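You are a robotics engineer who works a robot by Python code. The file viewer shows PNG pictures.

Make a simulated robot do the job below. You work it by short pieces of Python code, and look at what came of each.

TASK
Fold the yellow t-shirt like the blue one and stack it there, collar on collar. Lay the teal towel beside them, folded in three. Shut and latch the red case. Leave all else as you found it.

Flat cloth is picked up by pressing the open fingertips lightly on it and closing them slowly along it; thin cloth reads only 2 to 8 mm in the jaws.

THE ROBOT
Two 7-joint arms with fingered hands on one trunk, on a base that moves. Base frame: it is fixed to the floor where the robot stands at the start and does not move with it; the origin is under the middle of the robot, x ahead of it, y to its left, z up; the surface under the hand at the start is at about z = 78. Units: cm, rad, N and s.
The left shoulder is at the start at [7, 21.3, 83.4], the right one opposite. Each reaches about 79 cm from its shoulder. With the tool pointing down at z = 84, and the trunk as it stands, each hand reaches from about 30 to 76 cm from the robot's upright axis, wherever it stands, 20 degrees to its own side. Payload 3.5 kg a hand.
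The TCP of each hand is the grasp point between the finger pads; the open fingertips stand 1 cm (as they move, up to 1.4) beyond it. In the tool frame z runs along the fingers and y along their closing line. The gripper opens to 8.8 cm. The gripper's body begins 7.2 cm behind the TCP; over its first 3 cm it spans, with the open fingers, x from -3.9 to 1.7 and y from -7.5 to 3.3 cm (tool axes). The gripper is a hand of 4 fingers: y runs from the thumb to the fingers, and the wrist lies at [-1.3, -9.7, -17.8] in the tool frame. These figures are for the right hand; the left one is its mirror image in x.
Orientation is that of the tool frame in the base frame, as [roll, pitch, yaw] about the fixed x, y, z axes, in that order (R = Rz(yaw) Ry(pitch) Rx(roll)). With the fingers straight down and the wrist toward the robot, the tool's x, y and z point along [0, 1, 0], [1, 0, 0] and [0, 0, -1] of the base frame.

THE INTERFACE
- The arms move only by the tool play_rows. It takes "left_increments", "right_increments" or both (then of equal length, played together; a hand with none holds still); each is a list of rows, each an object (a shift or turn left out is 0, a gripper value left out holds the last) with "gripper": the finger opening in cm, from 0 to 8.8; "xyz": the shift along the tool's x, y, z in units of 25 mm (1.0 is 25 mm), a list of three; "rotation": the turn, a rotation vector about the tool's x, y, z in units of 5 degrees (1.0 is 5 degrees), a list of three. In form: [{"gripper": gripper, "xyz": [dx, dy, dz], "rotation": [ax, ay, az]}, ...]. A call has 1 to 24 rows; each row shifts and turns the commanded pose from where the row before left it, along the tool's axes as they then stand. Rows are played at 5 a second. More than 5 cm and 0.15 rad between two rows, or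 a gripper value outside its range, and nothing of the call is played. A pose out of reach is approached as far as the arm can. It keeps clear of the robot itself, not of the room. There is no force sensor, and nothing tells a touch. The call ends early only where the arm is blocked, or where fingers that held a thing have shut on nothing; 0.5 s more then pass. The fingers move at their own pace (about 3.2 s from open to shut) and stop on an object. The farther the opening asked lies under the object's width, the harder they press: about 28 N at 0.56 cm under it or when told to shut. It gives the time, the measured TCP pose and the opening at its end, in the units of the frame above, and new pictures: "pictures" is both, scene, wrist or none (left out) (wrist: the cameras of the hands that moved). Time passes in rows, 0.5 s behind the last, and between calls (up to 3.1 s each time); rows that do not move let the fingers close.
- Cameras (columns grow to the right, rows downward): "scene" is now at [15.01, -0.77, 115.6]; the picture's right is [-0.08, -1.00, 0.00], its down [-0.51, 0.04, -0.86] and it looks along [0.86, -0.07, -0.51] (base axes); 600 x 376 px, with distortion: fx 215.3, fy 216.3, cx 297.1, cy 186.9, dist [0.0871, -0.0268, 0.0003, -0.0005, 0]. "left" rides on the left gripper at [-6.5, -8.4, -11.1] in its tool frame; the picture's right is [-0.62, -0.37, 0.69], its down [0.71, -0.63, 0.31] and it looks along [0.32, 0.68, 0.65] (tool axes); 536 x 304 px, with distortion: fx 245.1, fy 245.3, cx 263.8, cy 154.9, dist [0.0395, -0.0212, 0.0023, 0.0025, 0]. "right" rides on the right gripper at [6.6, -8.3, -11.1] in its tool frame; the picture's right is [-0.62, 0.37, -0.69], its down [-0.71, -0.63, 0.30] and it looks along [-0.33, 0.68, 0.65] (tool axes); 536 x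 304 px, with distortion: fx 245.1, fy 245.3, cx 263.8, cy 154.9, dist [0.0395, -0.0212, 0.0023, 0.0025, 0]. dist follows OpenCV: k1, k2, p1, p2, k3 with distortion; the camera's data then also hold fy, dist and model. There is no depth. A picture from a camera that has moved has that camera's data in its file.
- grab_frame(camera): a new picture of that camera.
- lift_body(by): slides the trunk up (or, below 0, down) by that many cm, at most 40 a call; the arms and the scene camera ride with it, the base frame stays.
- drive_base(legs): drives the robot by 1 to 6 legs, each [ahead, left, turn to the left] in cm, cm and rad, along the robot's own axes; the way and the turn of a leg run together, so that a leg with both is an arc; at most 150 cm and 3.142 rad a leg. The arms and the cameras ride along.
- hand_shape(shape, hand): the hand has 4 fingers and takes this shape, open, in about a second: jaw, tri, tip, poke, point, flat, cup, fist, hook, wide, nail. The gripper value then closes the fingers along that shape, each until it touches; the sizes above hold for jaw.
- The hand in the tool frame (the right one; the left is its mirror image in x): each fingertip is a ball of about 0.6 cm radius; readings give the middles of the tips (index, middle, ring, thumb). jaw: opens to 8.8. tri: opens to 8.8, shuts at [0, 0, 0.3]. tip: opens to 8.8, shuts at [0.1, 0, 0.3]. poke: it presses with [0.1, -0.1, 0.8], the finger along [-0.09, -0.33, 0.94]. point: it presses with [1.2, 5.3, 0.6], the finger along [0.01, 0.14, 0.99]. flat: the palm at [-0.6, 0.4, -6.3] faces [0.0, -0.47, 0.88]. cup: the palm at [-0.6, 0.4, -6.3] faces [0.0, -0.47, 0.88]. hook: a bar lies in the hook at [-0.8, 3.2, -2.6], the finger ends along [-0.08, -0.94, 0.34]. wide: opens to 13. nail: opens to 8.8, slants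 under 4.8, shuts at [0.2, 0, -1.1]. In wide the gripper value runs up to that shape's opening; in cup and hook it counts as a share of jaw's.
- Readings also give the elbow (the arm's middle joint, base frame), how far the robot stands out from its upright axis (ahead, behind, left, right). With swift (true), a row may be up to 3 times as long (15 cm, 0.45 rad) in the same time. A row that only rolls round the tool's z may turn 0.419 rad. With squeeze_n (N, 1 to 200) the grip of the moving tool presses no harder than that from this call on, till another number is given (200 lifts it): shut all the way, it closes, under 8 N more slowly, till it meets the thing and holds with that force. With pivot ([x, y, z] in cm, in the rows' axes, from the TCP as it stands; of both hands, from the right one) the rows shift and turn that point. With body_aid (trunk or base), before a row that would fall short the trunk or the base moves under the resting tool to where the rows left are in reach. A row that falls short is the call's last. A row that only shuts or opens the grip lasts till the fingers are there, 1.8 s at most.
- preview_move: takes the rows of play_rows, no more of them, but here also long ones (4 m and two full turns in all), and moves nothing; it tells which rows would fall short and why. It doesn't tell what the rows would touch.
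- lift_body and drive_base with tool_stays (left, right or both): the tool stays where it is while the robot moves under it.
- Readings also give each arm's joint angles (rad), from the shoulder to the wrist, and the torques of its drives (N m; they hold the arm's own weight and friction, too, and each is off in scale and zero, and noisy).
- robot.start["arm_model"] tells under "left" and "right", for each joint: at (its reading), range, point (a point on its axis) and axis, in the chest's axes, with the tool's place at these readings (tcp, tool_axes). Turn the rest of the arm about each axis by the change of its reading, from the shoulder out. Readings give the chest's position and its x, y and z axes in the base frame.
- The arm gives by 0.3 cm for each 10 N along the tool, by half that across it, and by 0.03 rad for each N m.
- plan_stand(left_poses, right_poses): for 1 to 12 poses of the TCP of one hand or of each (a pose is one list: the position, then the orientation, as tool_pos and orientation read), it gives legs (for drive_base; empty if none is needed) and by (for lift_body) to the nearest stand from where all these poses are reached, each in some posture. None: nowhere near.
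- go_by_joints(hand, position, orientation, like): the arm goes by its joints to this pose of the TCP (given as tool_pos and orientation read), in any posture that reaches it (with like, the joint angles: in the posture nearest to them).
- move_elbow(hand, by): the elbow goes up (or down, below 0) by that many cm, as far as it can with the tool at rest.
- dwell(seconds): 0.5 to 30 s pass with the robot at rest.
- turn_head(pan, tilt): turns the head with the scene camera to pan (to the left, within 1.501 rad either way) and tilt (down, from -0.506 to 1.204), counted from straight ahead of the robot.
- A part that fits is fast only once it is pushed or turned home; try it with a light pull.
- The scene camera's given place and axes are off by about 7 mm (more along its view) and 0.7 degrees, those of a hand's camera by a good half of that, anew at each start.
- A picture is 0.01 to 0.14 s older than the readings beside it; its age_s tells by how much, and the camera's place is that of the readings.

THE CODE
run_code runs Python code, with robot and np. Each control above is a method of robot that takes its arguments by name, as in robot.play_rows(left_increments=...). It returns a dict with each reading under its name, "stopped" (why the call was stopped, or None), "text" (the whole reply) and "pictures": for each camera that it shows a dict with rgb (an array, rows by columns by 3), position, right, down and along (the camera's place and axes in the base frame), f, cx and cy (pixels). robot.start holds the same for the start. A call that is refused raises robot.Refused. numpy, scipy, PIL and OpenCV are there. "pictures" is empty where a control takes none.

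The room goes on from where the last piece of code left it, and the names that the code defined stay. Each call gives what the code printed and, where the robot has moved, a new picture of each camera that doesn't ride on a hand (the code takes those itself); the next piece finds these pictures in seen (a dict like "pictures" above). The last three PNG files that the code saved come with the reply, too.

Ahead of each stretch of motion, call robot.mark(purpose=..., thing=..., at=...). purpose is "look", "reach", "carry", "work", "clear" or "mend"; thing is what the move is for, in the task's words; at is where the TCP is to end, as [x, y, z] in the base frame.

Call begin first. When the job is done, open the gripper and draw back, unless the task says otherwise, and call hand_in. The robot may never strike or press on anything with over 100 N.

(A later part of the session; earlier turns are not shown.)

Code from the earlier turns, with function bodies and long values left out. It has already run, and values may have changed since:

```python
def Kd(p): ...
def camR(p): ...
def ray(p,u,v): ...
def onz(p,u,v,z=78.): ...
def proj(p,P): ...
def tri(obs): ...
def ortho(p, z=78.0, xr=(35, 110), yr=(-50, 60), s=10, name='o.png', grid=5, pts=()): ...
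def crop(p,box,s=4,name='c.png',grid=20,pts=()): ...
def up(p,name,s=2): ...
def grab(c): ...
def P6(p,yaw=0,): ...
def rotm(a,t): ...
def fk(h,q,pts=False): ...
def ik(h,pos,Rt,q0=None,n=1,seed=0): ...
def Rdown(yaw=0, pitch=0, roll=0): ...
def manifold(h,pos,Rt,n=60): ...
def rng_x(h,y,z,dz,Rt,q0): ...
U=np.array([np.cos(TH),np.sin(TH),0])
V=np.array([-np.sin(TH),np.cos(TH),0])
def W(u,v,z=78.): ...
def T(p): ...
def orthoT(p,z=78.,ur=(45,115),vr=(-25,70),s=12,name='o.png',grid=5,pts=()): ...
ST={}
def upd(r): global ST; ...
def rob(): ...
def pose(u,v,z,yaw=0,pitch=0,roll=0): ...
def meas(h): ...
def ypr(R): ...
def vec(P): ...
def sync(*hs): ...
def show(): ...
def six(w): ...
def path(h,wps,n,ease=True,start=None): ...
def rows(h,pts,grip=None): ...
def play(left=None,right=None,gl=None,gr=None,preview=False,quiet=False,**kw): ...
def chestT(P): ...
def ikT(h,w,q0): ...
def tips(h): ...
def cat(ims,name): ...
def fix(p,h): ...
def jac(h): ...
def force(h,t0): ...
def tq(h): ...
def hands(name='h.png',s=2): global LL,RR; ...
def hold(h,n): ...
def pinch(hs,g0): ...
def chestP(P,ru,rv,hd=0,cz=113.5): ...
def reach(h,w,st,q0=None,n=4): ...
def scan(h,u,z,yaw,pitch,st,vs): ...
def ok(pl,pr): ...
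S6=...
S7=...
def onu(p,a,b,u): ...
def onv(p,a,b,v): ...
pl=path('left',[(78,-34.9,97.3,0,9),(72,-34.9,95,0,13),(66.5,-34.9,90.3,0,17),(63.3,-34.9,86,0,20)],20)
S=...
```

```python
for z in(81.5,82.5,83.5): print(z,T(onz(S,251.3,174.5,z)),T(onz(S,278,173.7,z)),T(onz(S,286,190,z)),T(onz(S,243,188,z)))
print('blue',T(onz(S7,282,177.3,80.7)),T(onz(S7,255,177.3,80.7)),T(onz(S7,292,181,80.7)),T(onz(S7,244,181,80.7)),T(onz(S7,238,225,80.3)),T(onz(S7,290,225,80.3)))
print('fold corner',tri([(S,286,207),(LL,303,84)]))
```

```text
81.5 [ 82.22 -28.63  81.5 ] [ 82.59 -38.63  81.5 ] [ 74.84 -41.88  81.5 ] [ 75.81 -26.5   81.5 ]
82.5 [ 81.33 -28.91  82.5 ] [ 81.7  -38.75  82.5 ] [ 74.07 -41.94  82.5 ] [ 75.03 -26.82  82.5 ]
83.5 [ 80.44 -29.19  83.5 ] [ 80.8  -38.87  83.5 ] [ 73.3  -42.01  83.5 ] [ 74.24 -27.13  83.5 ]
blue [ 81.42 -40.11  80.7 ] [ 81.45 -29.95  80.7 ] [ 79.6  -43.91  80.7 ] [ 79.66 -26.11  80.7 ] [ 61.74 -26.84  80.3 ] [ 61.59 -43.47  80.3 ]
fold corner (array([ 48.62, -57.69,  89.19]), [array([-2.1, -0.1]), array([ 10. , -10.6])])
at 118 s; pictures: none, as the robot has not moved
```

```python
pl=path('left',[(62.5,-35.6,85.0,0,14)],4)
play(pl,None,quiet=True)
robot.mark(purpose='clear',thing='folded yellow t-shirt',at=list(W(58,-30,94)))
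pl=path('left',[(62.6,-35.6,85.0,0,2),(62.4,-35.6,85.2,0,-14)],8,False)
pl+=path('left',[(60.2,-35.6,85.7,0,-25),(59.2,-35.6,87,0,-25),(58.5,-33,92,0,-15)],10,False,pl[-1])
if ok(pl,None):
    r=play(pl,None,3.6)
    hands();S=grab('scene');crop(S,(190,120,350,260),6,'r.png')
```

```text
left meas [ 58.5  -32.84  92.01   0.01 -14.7   -0.  ] cmd [ 58.5 -33.   92.   -0.  -15.    0. ] grip 3.8 
    q [2.33, 0.394, 0.773, 2.145, 0.85, 0.031, 0.028] tq [10.91, -0.68, 3.49, -2.48, 0.06, 0.38, -0.06]
right meas [ 57.83 -77.72  99.    15.02   0.21   0.11] cmd [ 57.81 -77.88  98.98  15.02   0.32   0.17] grip 4.5 
    q [2.969, 1.307, 0.38, 2.217, 0.995, -0.002, -1.016] tq [6.85, -11.1, 5.23, -1.84, -0.78, 0.14, 0.02]
t 123.3 robot [ 14.89 -45.45   0.  ] chest z 113.57 stopped None
at 123 s; pictures: scene, l.png, r.png
```

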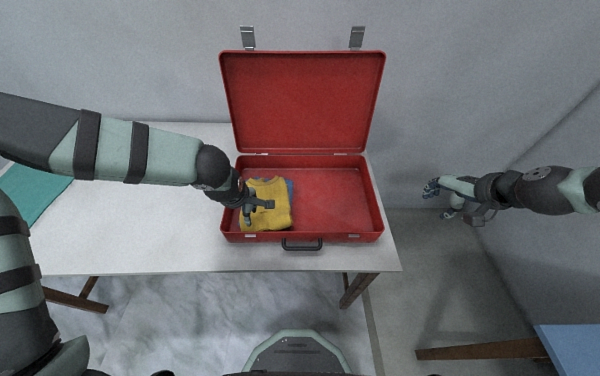

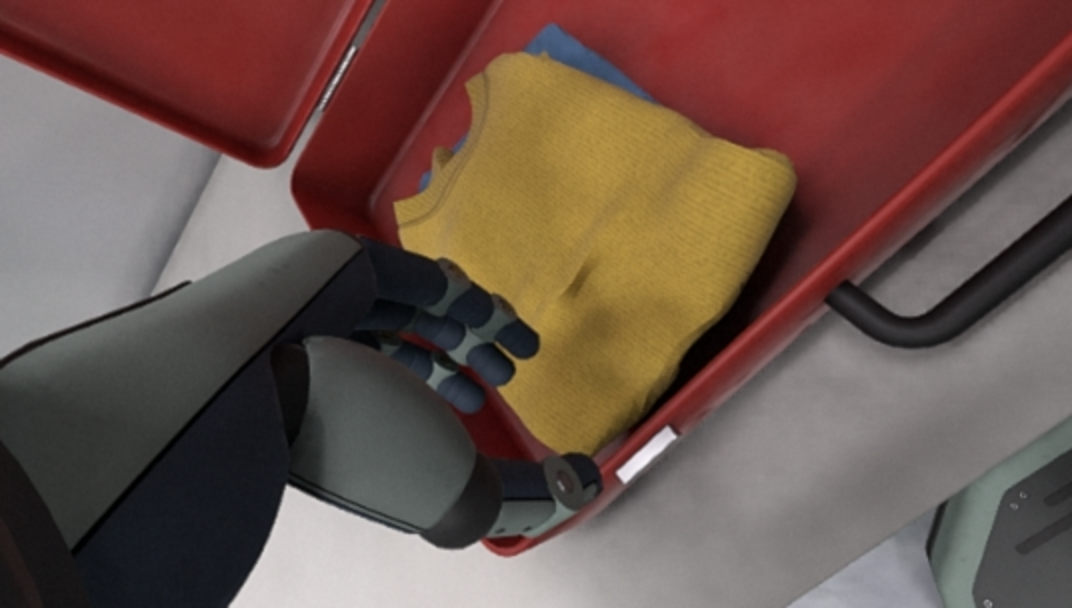

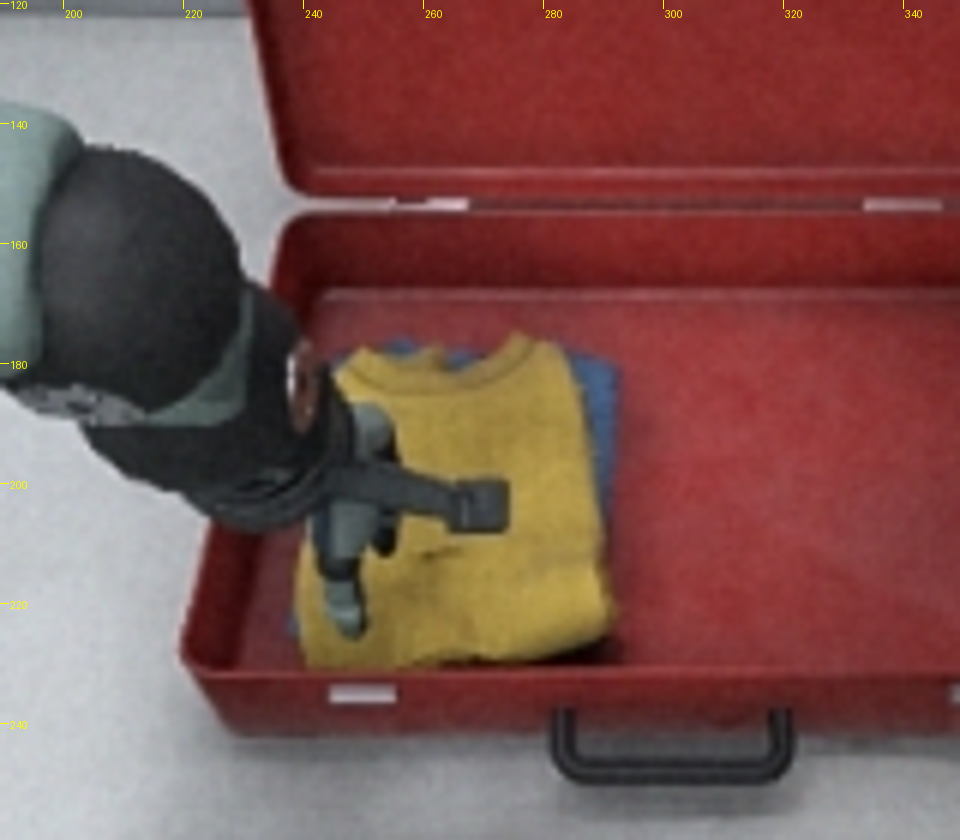

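```python
S8=S;L8=LL
for k,o in {'collar L':[(S,249.5,177.3),(LL,197,101.5)],'collar R':[(S,275.7,175),(LL,233,40.5)],'fold R':[(S,291.5,222),(LL,396,83)],'blue shoulder R':[(S,292,181),(LL,275.5,12)],'fold L':[(S,240.5,230),(LL,289,230)],'hem bit':[(S,262.5,177.3),(LL,220,74)]}.items():
    X,e=tri(o);print(k,T(X),e)
blue=[(81.4,-40.1),(81.4,-30),(79.6,-43.9),(79.6,-26.1),(61.7,-26.8),(61.6,-43.5),(60.5,-35)]
A=orthoT(LL,82.7,(54,90),(-50,-20),20,None,1,blue);B=orthoT(S,82.7,(54,90),(-50,-20),20,None,1,blue)
cat([A,B],'c.png')
```

```text
collar L [ 77.07 -29.35  85.75] [array([ 0.1, -0. ]), array([-0. ,  0.2])]
collar R [ 79.07 -37.86  84.73] [array([-0.9, -0.1]), array([ 1.9, -2. ])]
fold R [ 61.7  -44.02  82.07] [array([ 0.1, -0.2]), array([0.2, 0.8])]
blue shoulder R [ 79.41 -43.56  81.32] [array([-0.9, -0.8]), array([ 3.6, -1. ])]
fold L [ 58.37 -28.71  83.65] [array([-0.4, -0.5]), array([2.1, 0.1])]
hem bit [ 78.42 -33.45  84.16] [array([-0.1,  0. ]), array([ 0.1, -0.2])]
at 123 s; pictures: c.png
```

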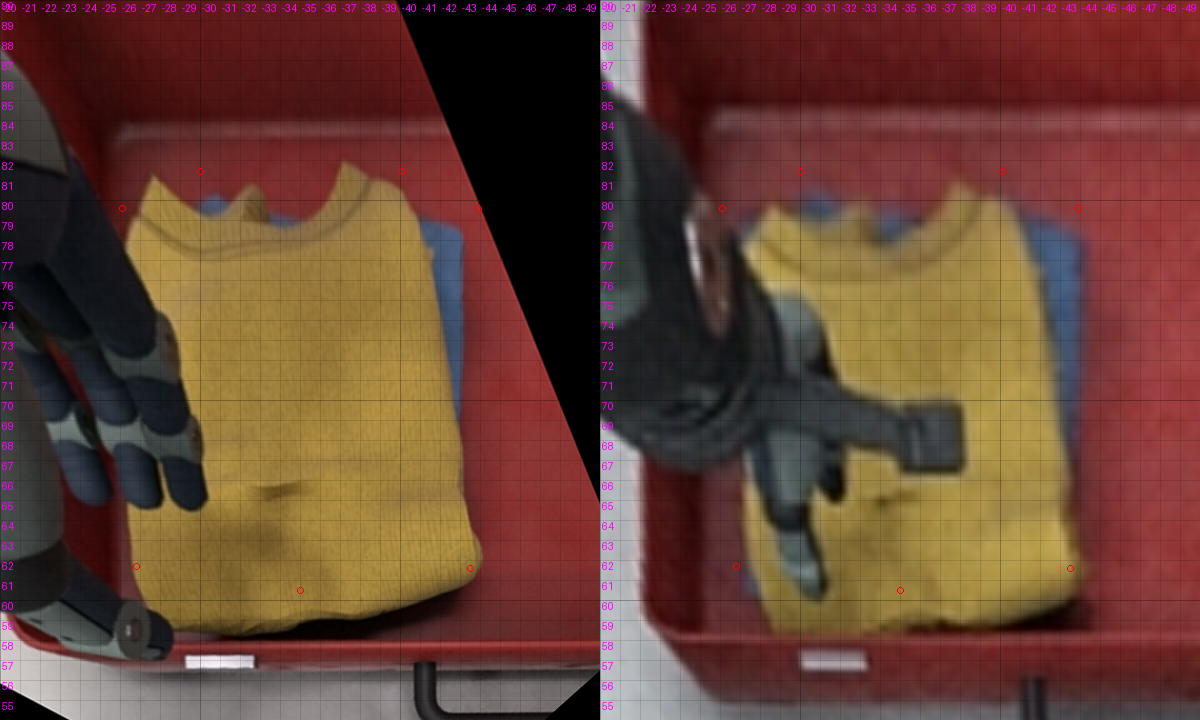

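```python
robot.mark(purpose='mend',thing='yellow t-shirt: smooth the collar end onto the blue collar',at=list(W(76,-35.1,82.8)))
pl=path('left',[(68,-33.5,92,-55,-5),(73.3,-34,87.5,-88,0)],16)
if ok(pl,None):
    play(pl,None,6.2,quiet=True)
    LA=fix(grab('left'),'left');up(LA,'a.png')
    play(path('left',[(73.3,-34,83.4,-88,0)],6),None)
    t0={'left':tq('left')}
    hands();S=grab('scene');crop(S,(190,120,350,260),6,'r.png')
```

```text
left meas [ 73.4  -33.95  83.45 -87.88   0.21  -0.11] cmd [ 73.3 -34.   83.4 -88.   -0.    0. ] grip 6.03 
    q [1.772, 0.325, 0.611, 1.061, 0.024, -0.838, -1.703] tq [15.43, -0.46, 3.11, -3.03, -0.63, 0.08, -0.07]
right meas [ 57.86 -77.72  98.99  15.02   0.21   0.11] cmd [ 57.81 -77.88  98.98  15.02   0.32   0.17] grip 4.5 
    q [2.972, 1.309, 0.38, 2.22, 0.998, -0.003, -1.016] tq [6.92, -10.68, 5.29, -1.61, -0.76, 0.13, 0.03]
t 128.6 robot [ 14.89 -45.45   0.  ] chest z 113.5 stopped None
at 130 s; pictures: scene, a.png, l.png, r.png
```

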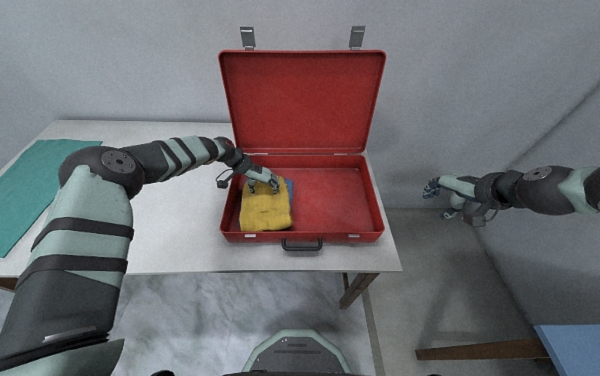

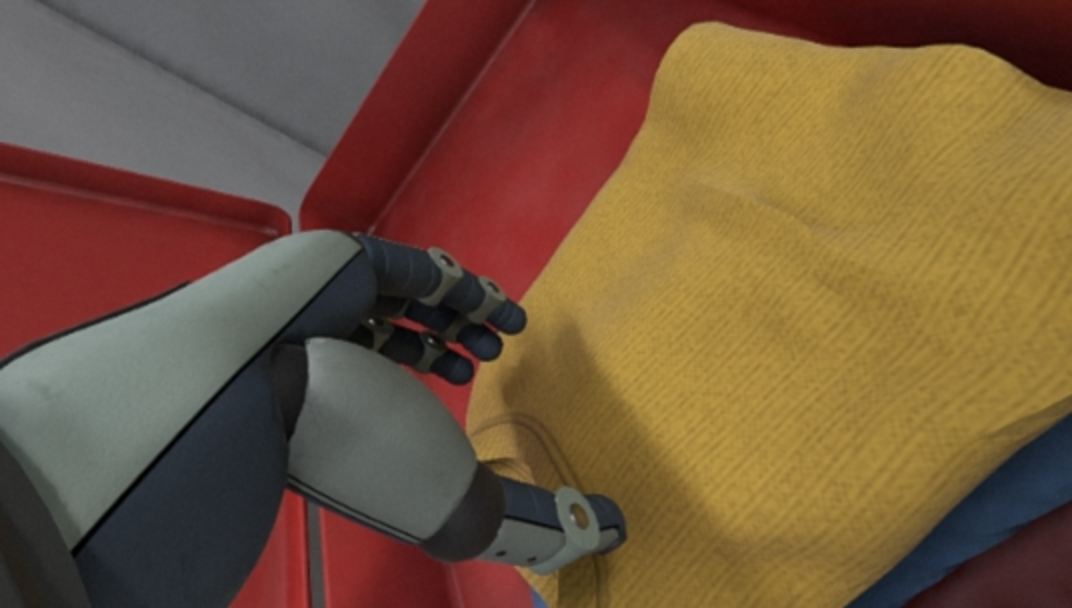

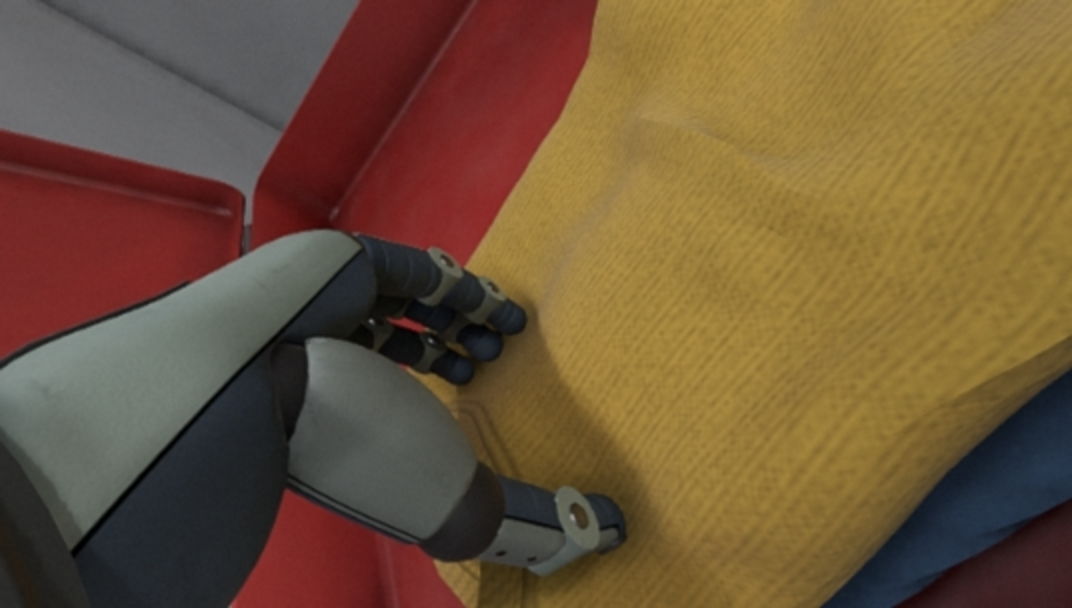

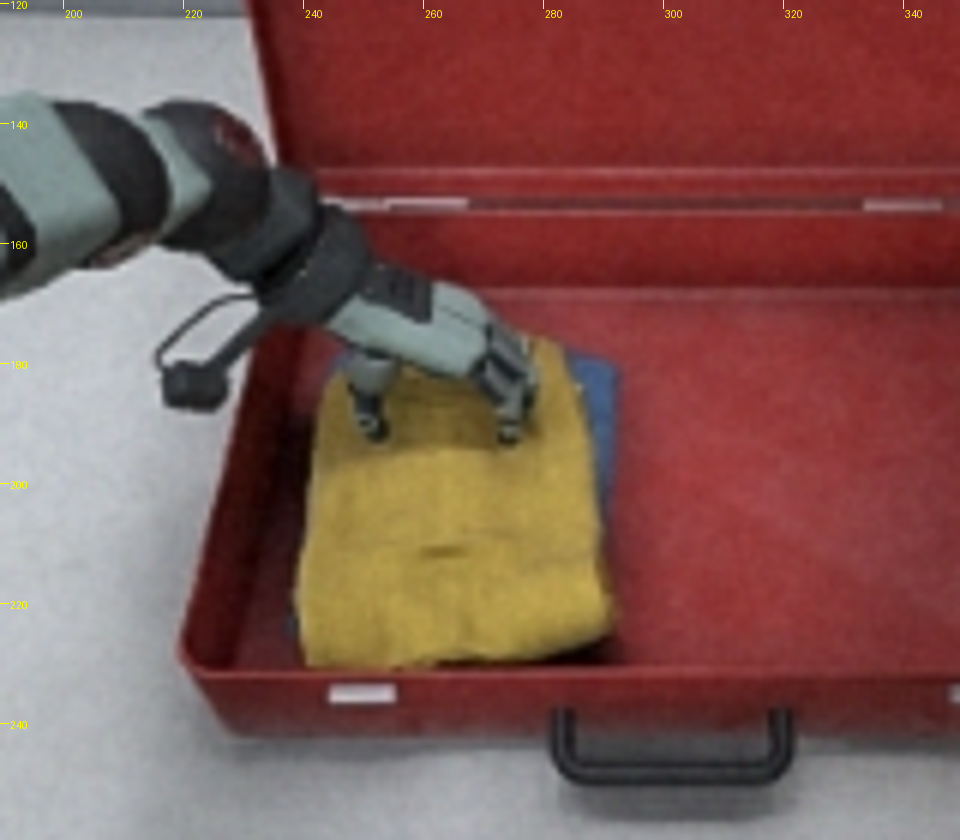

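```python
for z in(82.9,82.5,82.2,81.9,81.6):
    play([(73.3,-34,z,-88,0)],None,quiet=True)
    m=vec(meas('left'));f=force('left',t0['left']);print(z,m,f)
    if m[2]-z>0.17: break
hands();S=grab('scene');crop(S,(190,120,350,260),6,'r.png')
```

```text
82.9 [ 73.33 -33.94  82.95 -87.88   0.21  -0.11] [ 1.87 -1.7   0.28]
82.5 [ 73.37 -33.99  82.73 -87.82   0.21  -0.11] [-0.08 -0.67  3.13]
at 134 s; pictures: scene, l.png, r.png
```

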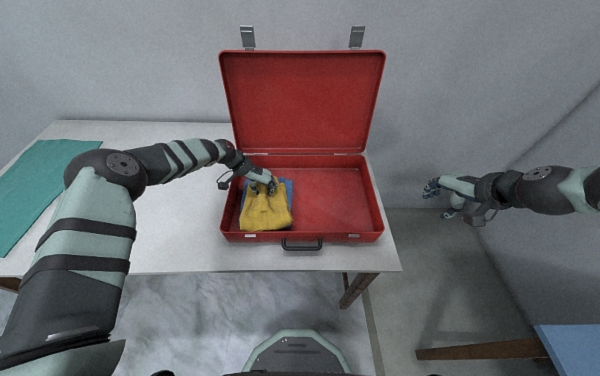

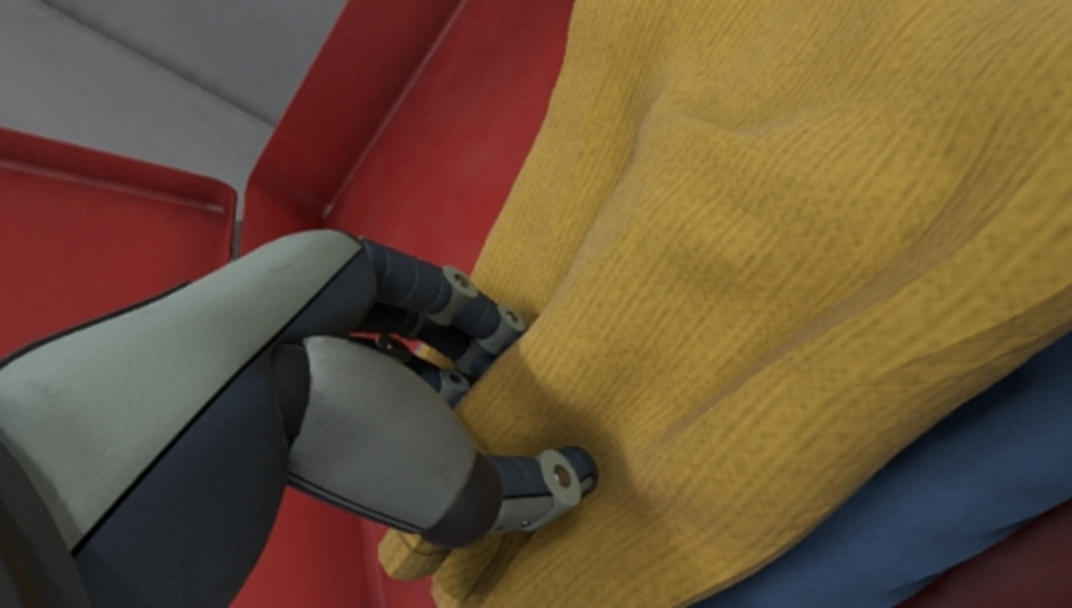

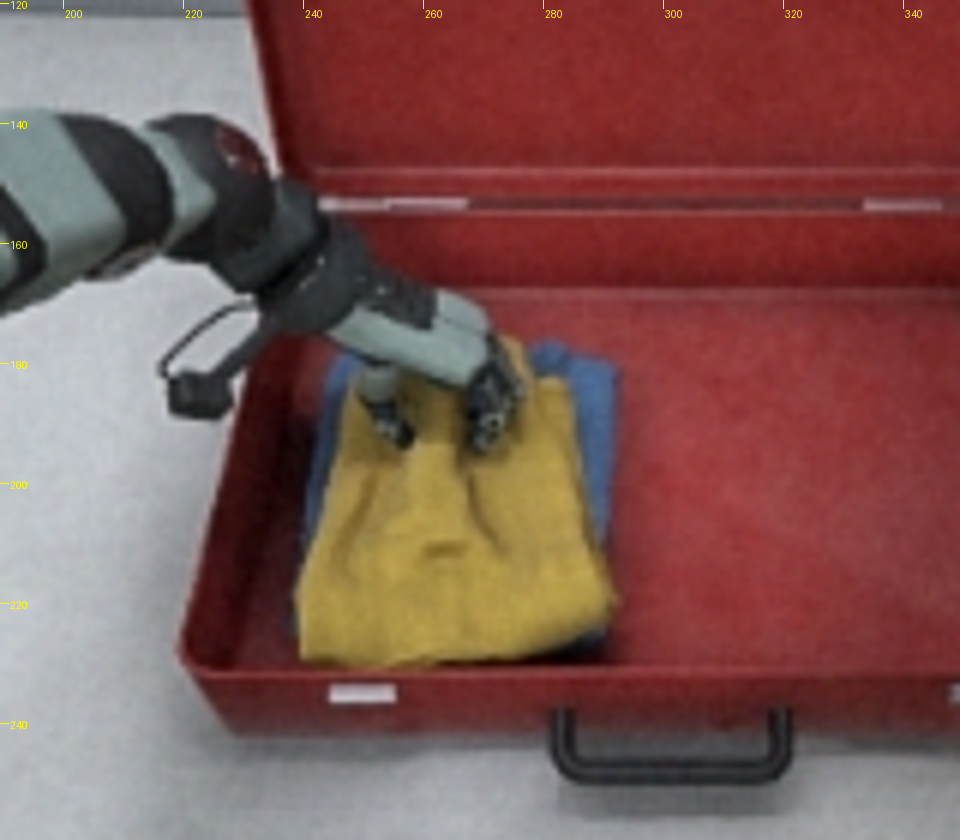

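```python
show();print(ST['text']);print(rows('left',[(73.3,-34,82.5,-88,0)])[0]);print(robot.grab_frame(camera='left')['text'])
```

```text
left meas [ 73.37 -33.99  82.73 -87.82   0.21  -0.11] cmd [ 73.3 -34.   82.5 -88.   -0.    0. ] grip 3.02 
    q [1.751, 0.321, 0.611, 1.045, 0.016, -0.834, -1.705] tq [13.89, -0.28, 1.98, -2.71, -0.22, 0.17, -0.16]
right meas [ 57.83 -77.74  99.    15.02   0.21   0.11] cmd [ 57.81 -77.88  98.98  15.02   0.32   0.17] grip 4.5 
    q [2.972, 1.309, 0.38, 2.218, 0.998, -0.003, -1.016] tq [6.97, -11.04, 5.11, -1.74, -0.77, 0.16, 0.05]
t 132.9 robot [ 14.89 -45.45   0.  ] chest z 113.51 stopped None
t: 132.9
left_tool_pos: [61.07, -53.0, 82.73]
left_orientation: [3.138, 0.002, -0.243]
left_grip_width: 3.02
left_shape: jaw
left_fingertips: [[-0.48, 1.84, 0.35], [0.9, 2.0, 0.28], [2.24, 1.35, 0.0], [-0.02, -2.43, 0.21]]
left_joint angles: [1.751, 0.321, 0.611, 1.045, 0.016, -0.834, -1.705]
left_joint torques: [13.89, -0.28, 1.98, -2.71, -0.22, 0.17, -0.16]
left_elbow: [43.6, -29.8, 116.3]
right_tool_pos: [34.0, -90.73, 99.0]
right_orientation: [3.138, -0.002, 1.552]
right_grip_width: 4.5
right_shape: jaw
right_fingertips: [[0.55, 2.78, 0.32], [-0.94, 2.76, 0.33], [-2.29, 2.93, 0.01], [0.05, -2.91, 0.15]]
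right_joint angles: [2.972, 1.309, 0.38, 2.218, 0.998, -0.003, -1.016]
right_joint torques: [6.97, -11.04, 5.11, -1.74, -0.77, 0.16, 0.05]
right_elbow: [-1.57, -98.5, 121.61]
left joints allow a turn about the tool's z of: [0.524, -2.793]
trunk travel left (down, up): [-69.9, 14.1]
robot x, y, heading: [1.7, -47.8, -0.279]
stands out: [64.0, 26.0, 36.0, 57.0]
chest position: [1.71, -48.03, 113.51]
chest axes: [[0.9605, -0.2781, -0.0025], [0.2781, 0.9605, 0.0011], [0.0021, -0.0018, 1.0]]
head pan, tilt: [-0.002, 0.901]
[{'xyz': [0.0, 0.0, 0.0], 'rotation': [0.0, 0.0, 0.0]}]
taken
at 137 s; pictures: none, as the robot has not moved
```

```python
n=12
pl=path('left',[(74.3,-35.3,82.55,-89,0)],n,False);g=list(np.linspace(3.5,7.4,n))
r=play(pl,None,g);print(ST['left_fingertips'],force('left',t0['left']))
hands();S=grab('scene');crop(S,(190,120,350,260),6,'r.png')
```

```text
left meas [ 74.39 -35.23  82.76 -88.91   0.32   0.  ] cmd [ 74.3  -35.3   82.55 -89.    -0.     0.  ] grip 4.11 
    q [1.712, 0.269, 0.623, 0.944, 0.009, -0.885, -1.695] tq [13.81, -0.4, 1.36, -2.39, 0.02, 0.14, -0.09]
right meas [ 57.83 -77.75  98.98  15.02   0.21   0.11] cmd [ 57.81 -77.88  98.98  15.02   0.32   0.17] grip 4.5 
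    q [2.971, 1.309, 0.38, 2.218, 0.997, -0.003, -1.016] tq [6.79, -10.84, 5.26, -1.66, -0.79, 0.17, 0.05]
t 143.2 robot [ 14.89 -45.45   0.  ] chest z 113.51 stopped None
[[-0.5, 3.24, 0.63], [0.92, 3.5, 0.33], [2.3, 3.77, 0.05], [0.03, -2.43, 0.44]] [ 0.69 -1.18  3.23]
at 144 s; pictures: scene, l.png, r.png
```

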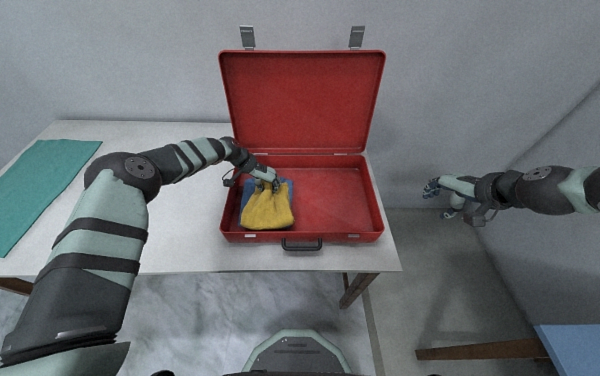

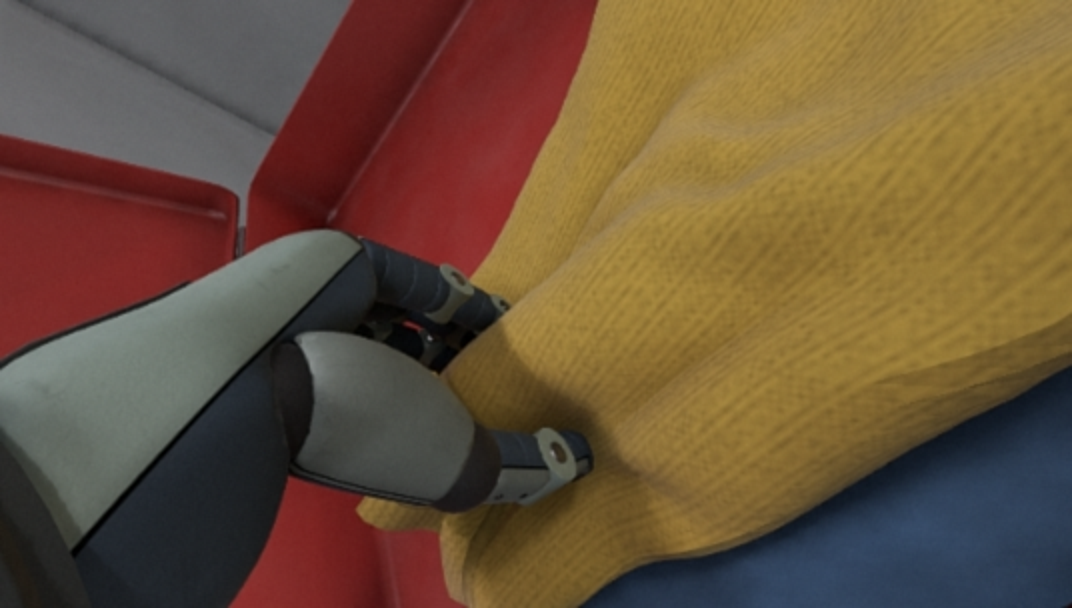

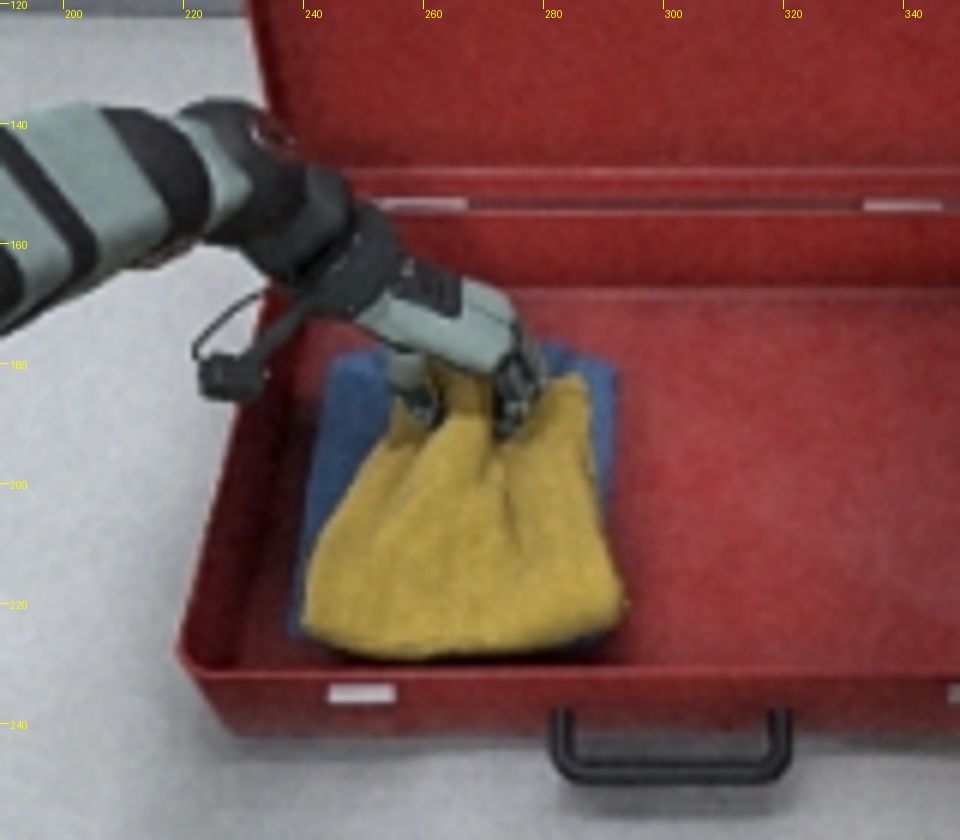

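```python
pl=path('left',[(74.3,-35.0,83.6,-89,0),(74,-34,90,-85,0)],12)
r=play(pl,None,7.4);print(ST['left_fingertips'])
hands();S=grab('scene');crop(S,(190,120,350,260),6,'r.png')
```

```text
left meas [ 74.08 -33.83  89.9  -84.79   0.21  -0.  ] cmd [ 74. -34.  90. -85.  -0.   0.] grip 1.61 
    q [1.925, 0.353, 0.609, 1.14, 0.056, -0.86, -1.613] tq [15.96, -0.34, 4.04, -3.11, -0.92, 0.14, -0.03]
right meas [ 57.87 -77.72  98.96  15.02   0.21   0.11] cmd [ 57.81 -77.88  98.98  15.02   0.32   0.17] grip 4.5 
    q [2.972, 1.309, 0.38, 2.22, 0.998, -0.003, -1.016] tq [7.48, -10.76, 5.18, -1.53, -0.7, 0.14, 0.02]
t 147.6 robot [ 14.89 -45.45   0.  ] chest z 113.49 stopped None
[[-0.48, 1.39, 0.35], [0.97, 1.22, 0.3], [2.29, 0.79, -0.05], [-0.07, -1.54, 0.27]]
at 148 s; pictures: scene, l.png, r.png
```

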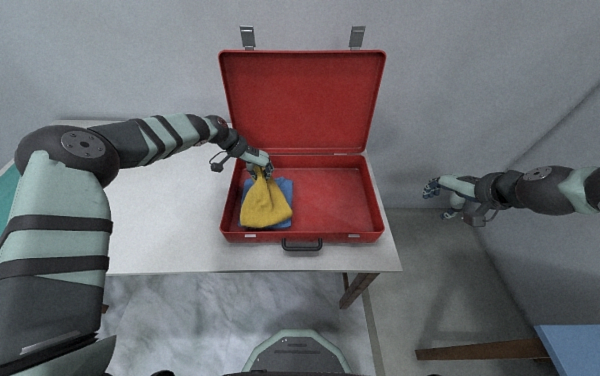

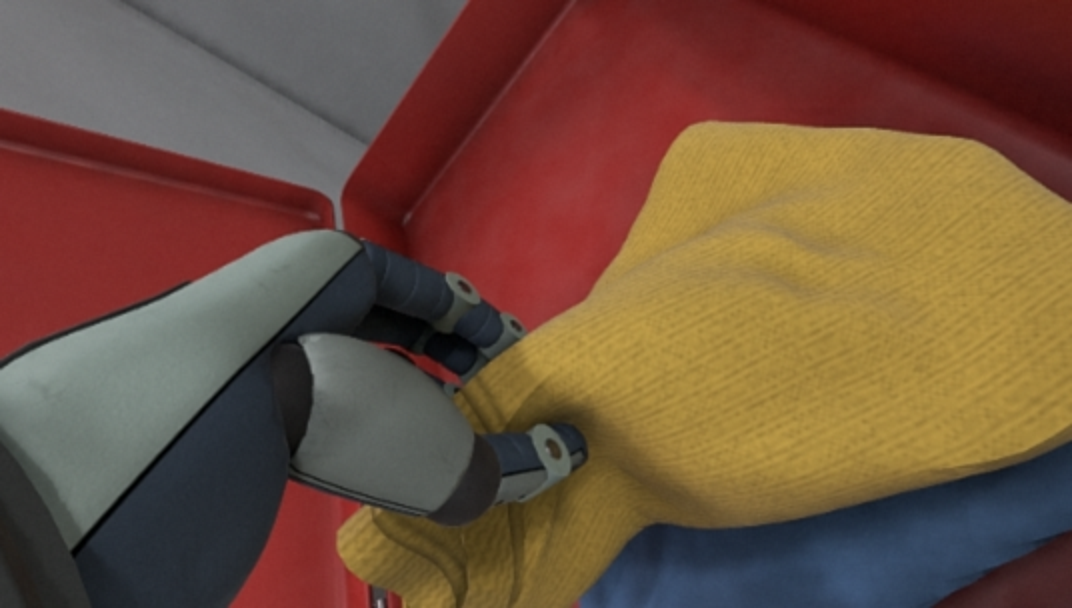

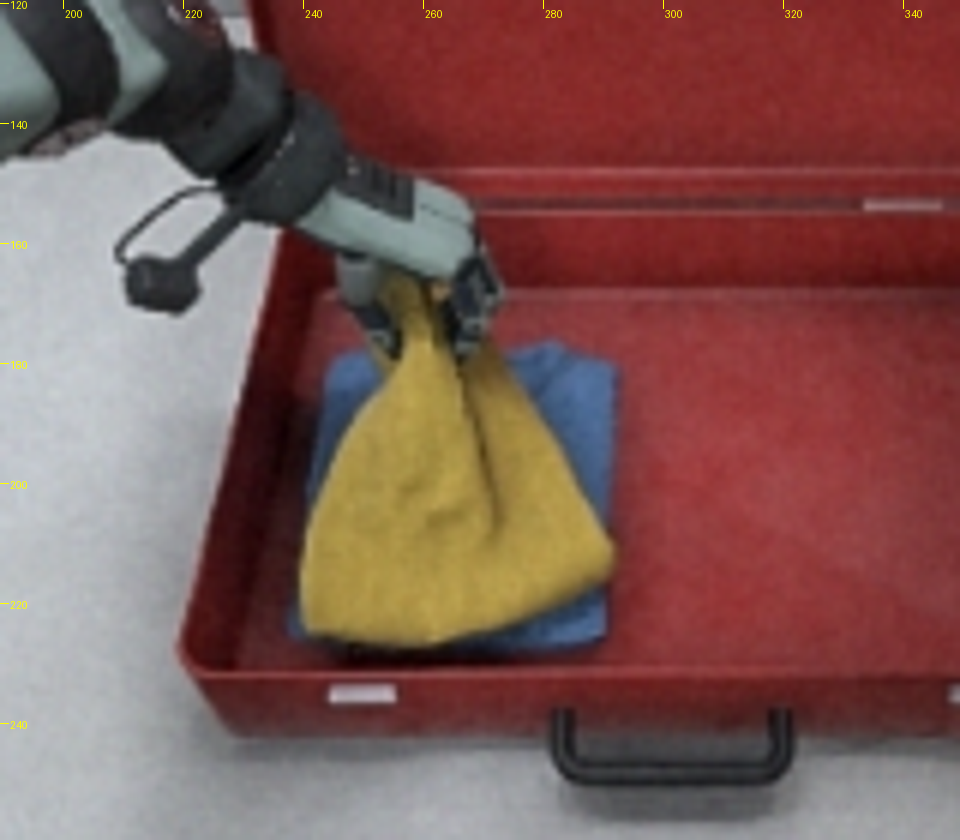

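```python
robot.mark(purpose='mend',thing='yellow t-shirt: set the collar end down again',at=list(W(74,-35.3,84.3)))
pl=path('left',[(74.3,-35.5,84.3,-90,0)],8)
r=play(pl,None)
r=play(hold('left',3),None,8.8);print(ST['left_fingertips'])
hands();S=grab('scene');crop(S,(190,120,350,260),6,'r.png')
```

```text
left meas [ 74.37 -35.33  84.27 -89.71  -0.21  -0.  ] cmd [ 74.3 -35.5  84.3 -90.   -0.    0. ] grip 1.64 
    q [1.759, 0.264, 0.595, 0.974, -0.01, -0.897, -1.665] tq [15.98, -0.27, 2.56, -2.46, -0.62, 0.08, -0.08]
right meas [ 57.87 -77.72  98.97  15.02   0.21   0.11] cmd [ 57.81 -77.88  98.98  15.02   0.32   0.17] grip 4.5 
    q [2.974, 1.311, 0.38, 2.22, 0.998, -0.003, -1.016] tq [6.98, -10.73, 5.2, -1.57, -0.75, 0.14, 0.04]
t 149.9 robot [ 14.89 -45.45   0.  ] chest z 113.49 stopped None
left meas [ 74.36 -35.32  84.23 -89.71  -0.21  -0.  ] cmd [ 74.3 -35.5  84.3 -90.   -0.    0. ] grip 8.61 
    q [1.759, 0.265, 0.595, 0.976, -0.01, -0.895, -1.665] tq [16.82, 0.01, 2.95, -3.33, -0.71, 0.02, -0.08]
right meas [ 57.87 -77.72  98.96  15.02   0.21   0.11] cmd [ 57.81 -77.88  98.98  15.02   0.32   0.17] grip 4.5 
    q [2.974, 1.311, 0.38, 2.22, 0.998, -0.003, -1.016] tq [7.55, -10.31, 5.17, -1.54, -0.72, 0.12, 0.07]
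t 151.4 robot [ 14.89 -45.45   0.  ] chest z 113.49 stopped None
[[-0.47, 4.99, 0.23], [0.99, 4.92, 0.46], [2.24, 5.02, -0.01], [0.02, -4.99, 0.09]]
at 152 s; pictures: scene, l.png, r.png
```

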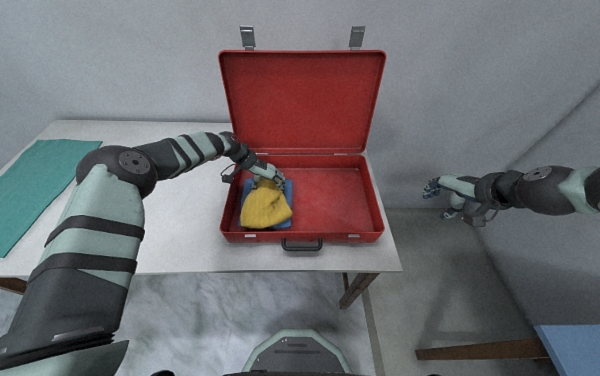

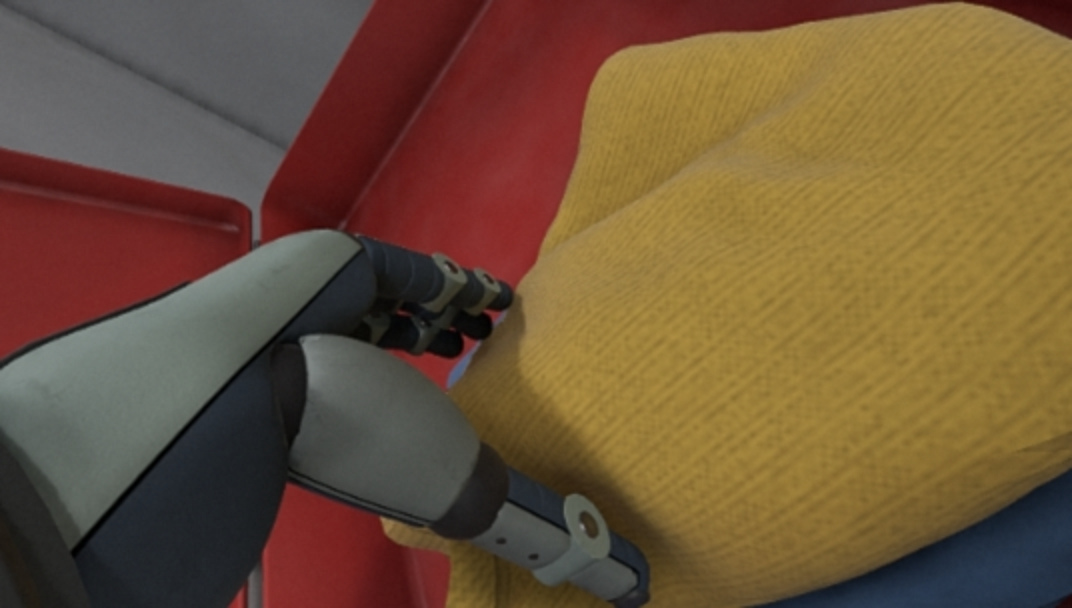

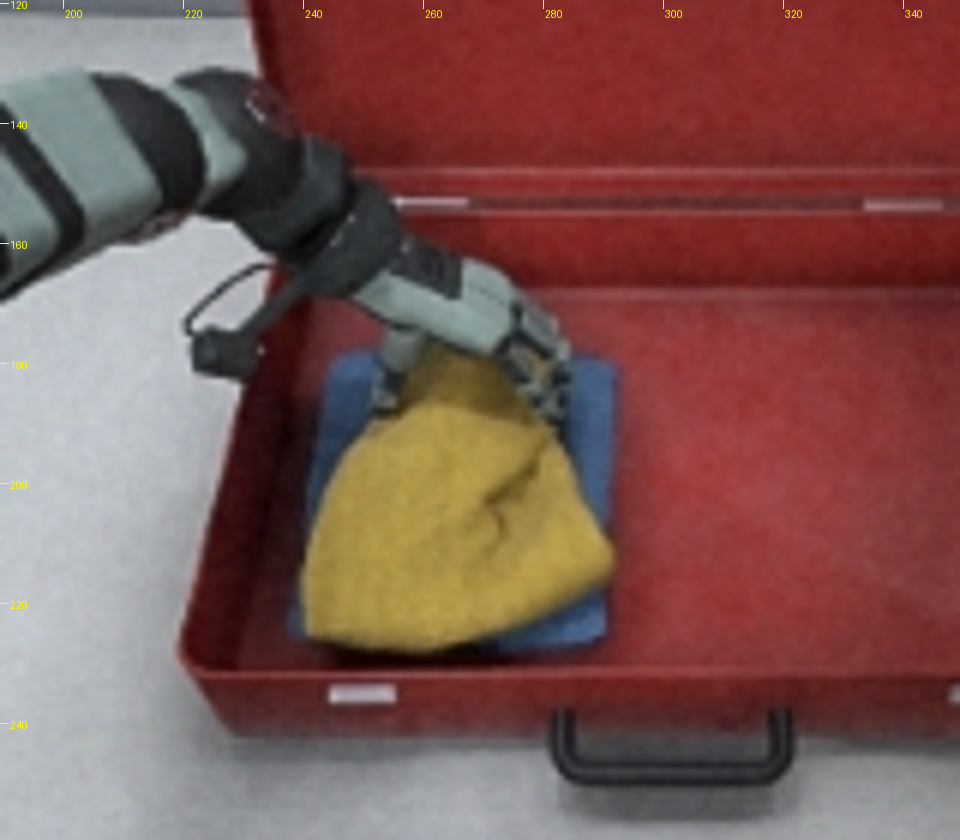

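```python
pl=path('left',[(74.3,-35,89,-90,0),(72,-25,95,-70,0)],14)
pr=path('right',[(66,-58,97,40,0),(72,-45,92,70,0)],14)
if ok(pl,pr):
    r=play(pl,pr,8.8,4.5)
    hands();S=grab('scene');crop(S,(190,120,350,260),6,'a.png')
```

```text
left meas [ 72.03 -24.88  94.98 -70.     0.09  -0.11] cmd [ 72. -25.  95. -70.  -0.   0.] grip 8.61 
    q [2.166, 0.613, 0.559, 1.403, 0.209, -0.747, -1.576] tq [13.86, -2.93, 4.59, -3.27, -0.87, 0.13, -0.03]
right meas [ 72.05 -44.94  91.95  70.03  -0.26  -0.  ] cmd [ 72. -45.  92.  70.  -0.   0.] grip 4.5 
    q [1.984, 0.208, 0.808, 1.342, 0.26, -0.469, -1.29] tq [18.85, 0.17, 4.34, -2.99, -0.77, 0.04, 0.05]
t 157.5 robot [ 14.89 -45.45   0.  ] chest z 113.56 stopped None
at 158 s; pictures: scene, l.png, r.png, a.png
```

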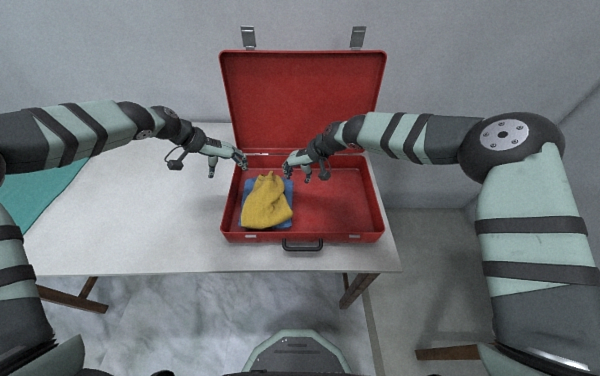

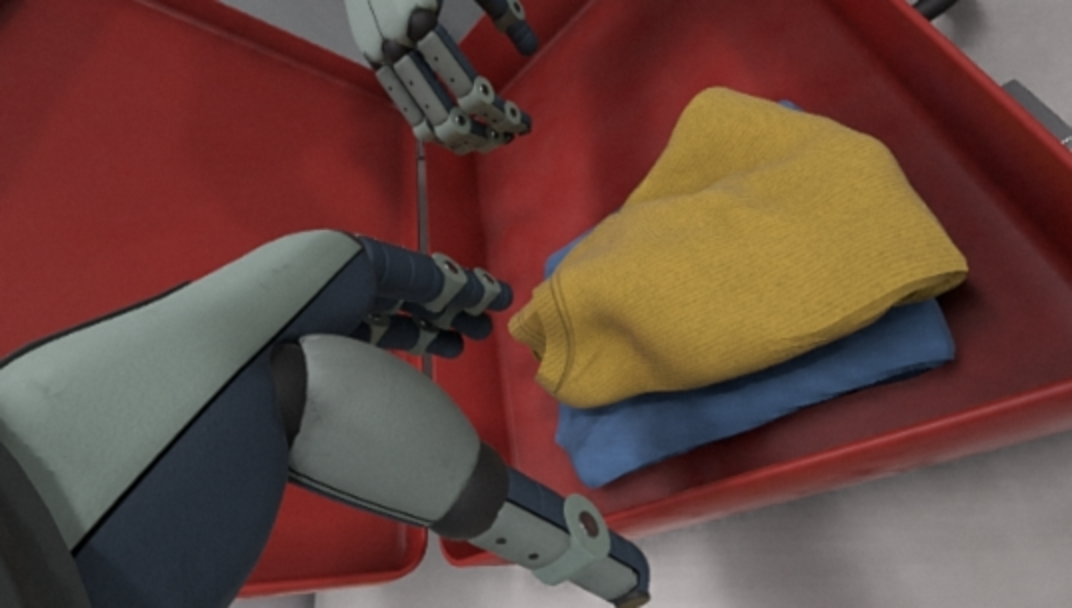

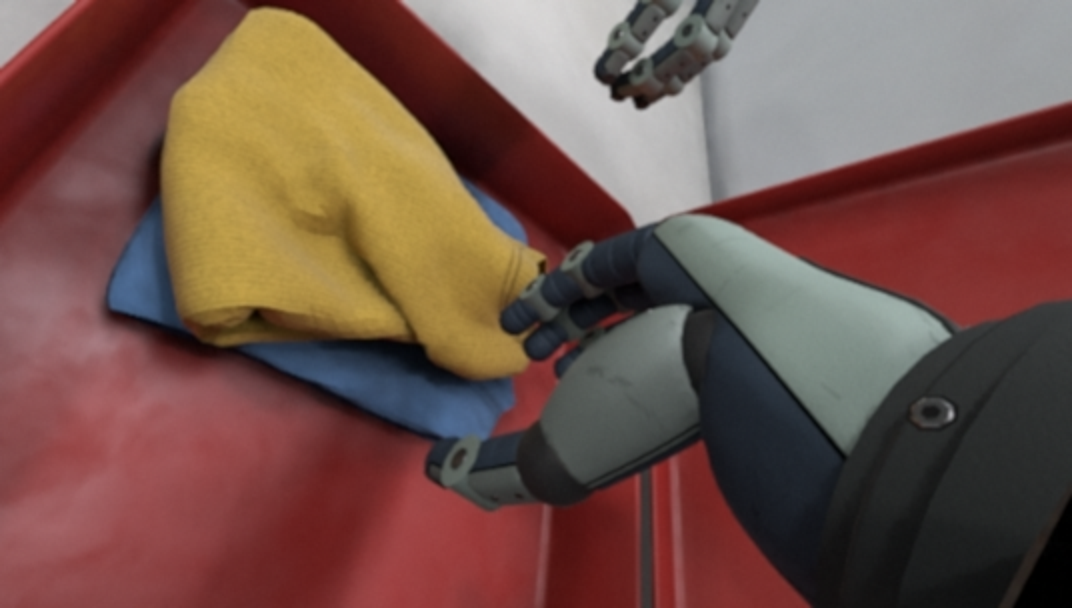

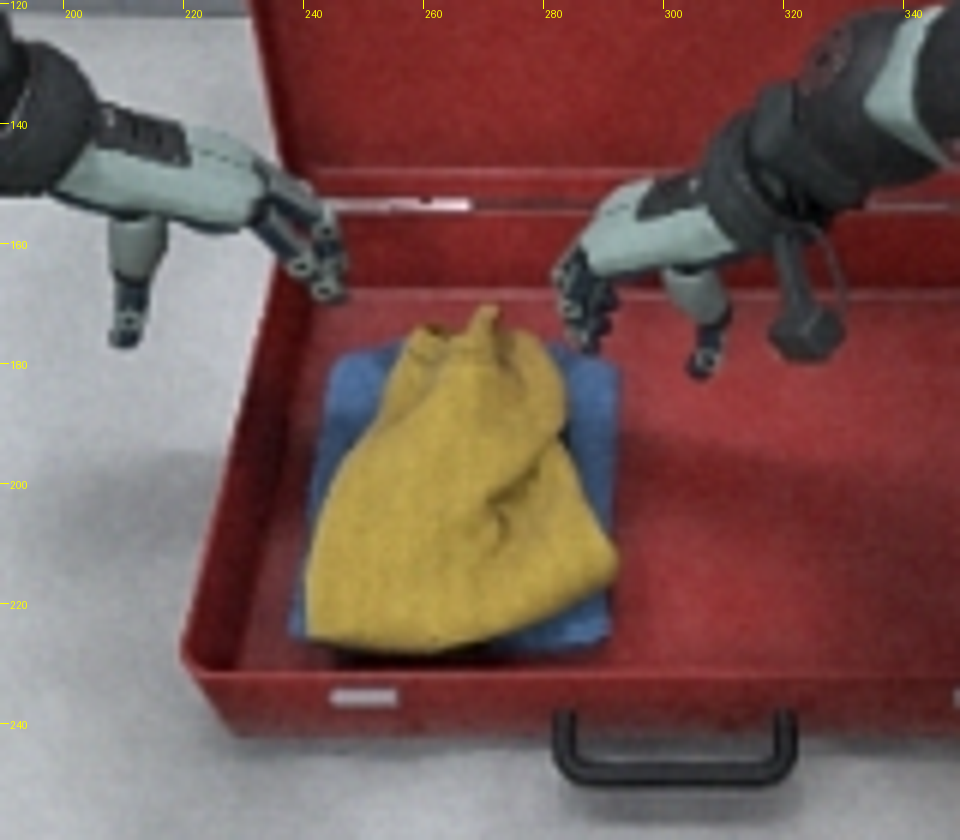

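```python
S9,L9,R9=S,LL,RR
crop(L9,(230,20,536,280),4,'a.png');crop(R9,(20,0,320,240),4,'b.png')
A=orthoT(L9,82.5,(54,90),(-50,-20),14,None,1);B=orthoT(S9,82.5,(54,90),(-50,-20),14,None,1);C=orthoT(R9,82.5,(54,90),(-50,-20),14,None,1)
cat([A,B,C],'c.png')
```

```text
at 158 s; pictures: a.png, b.png, c.png
```

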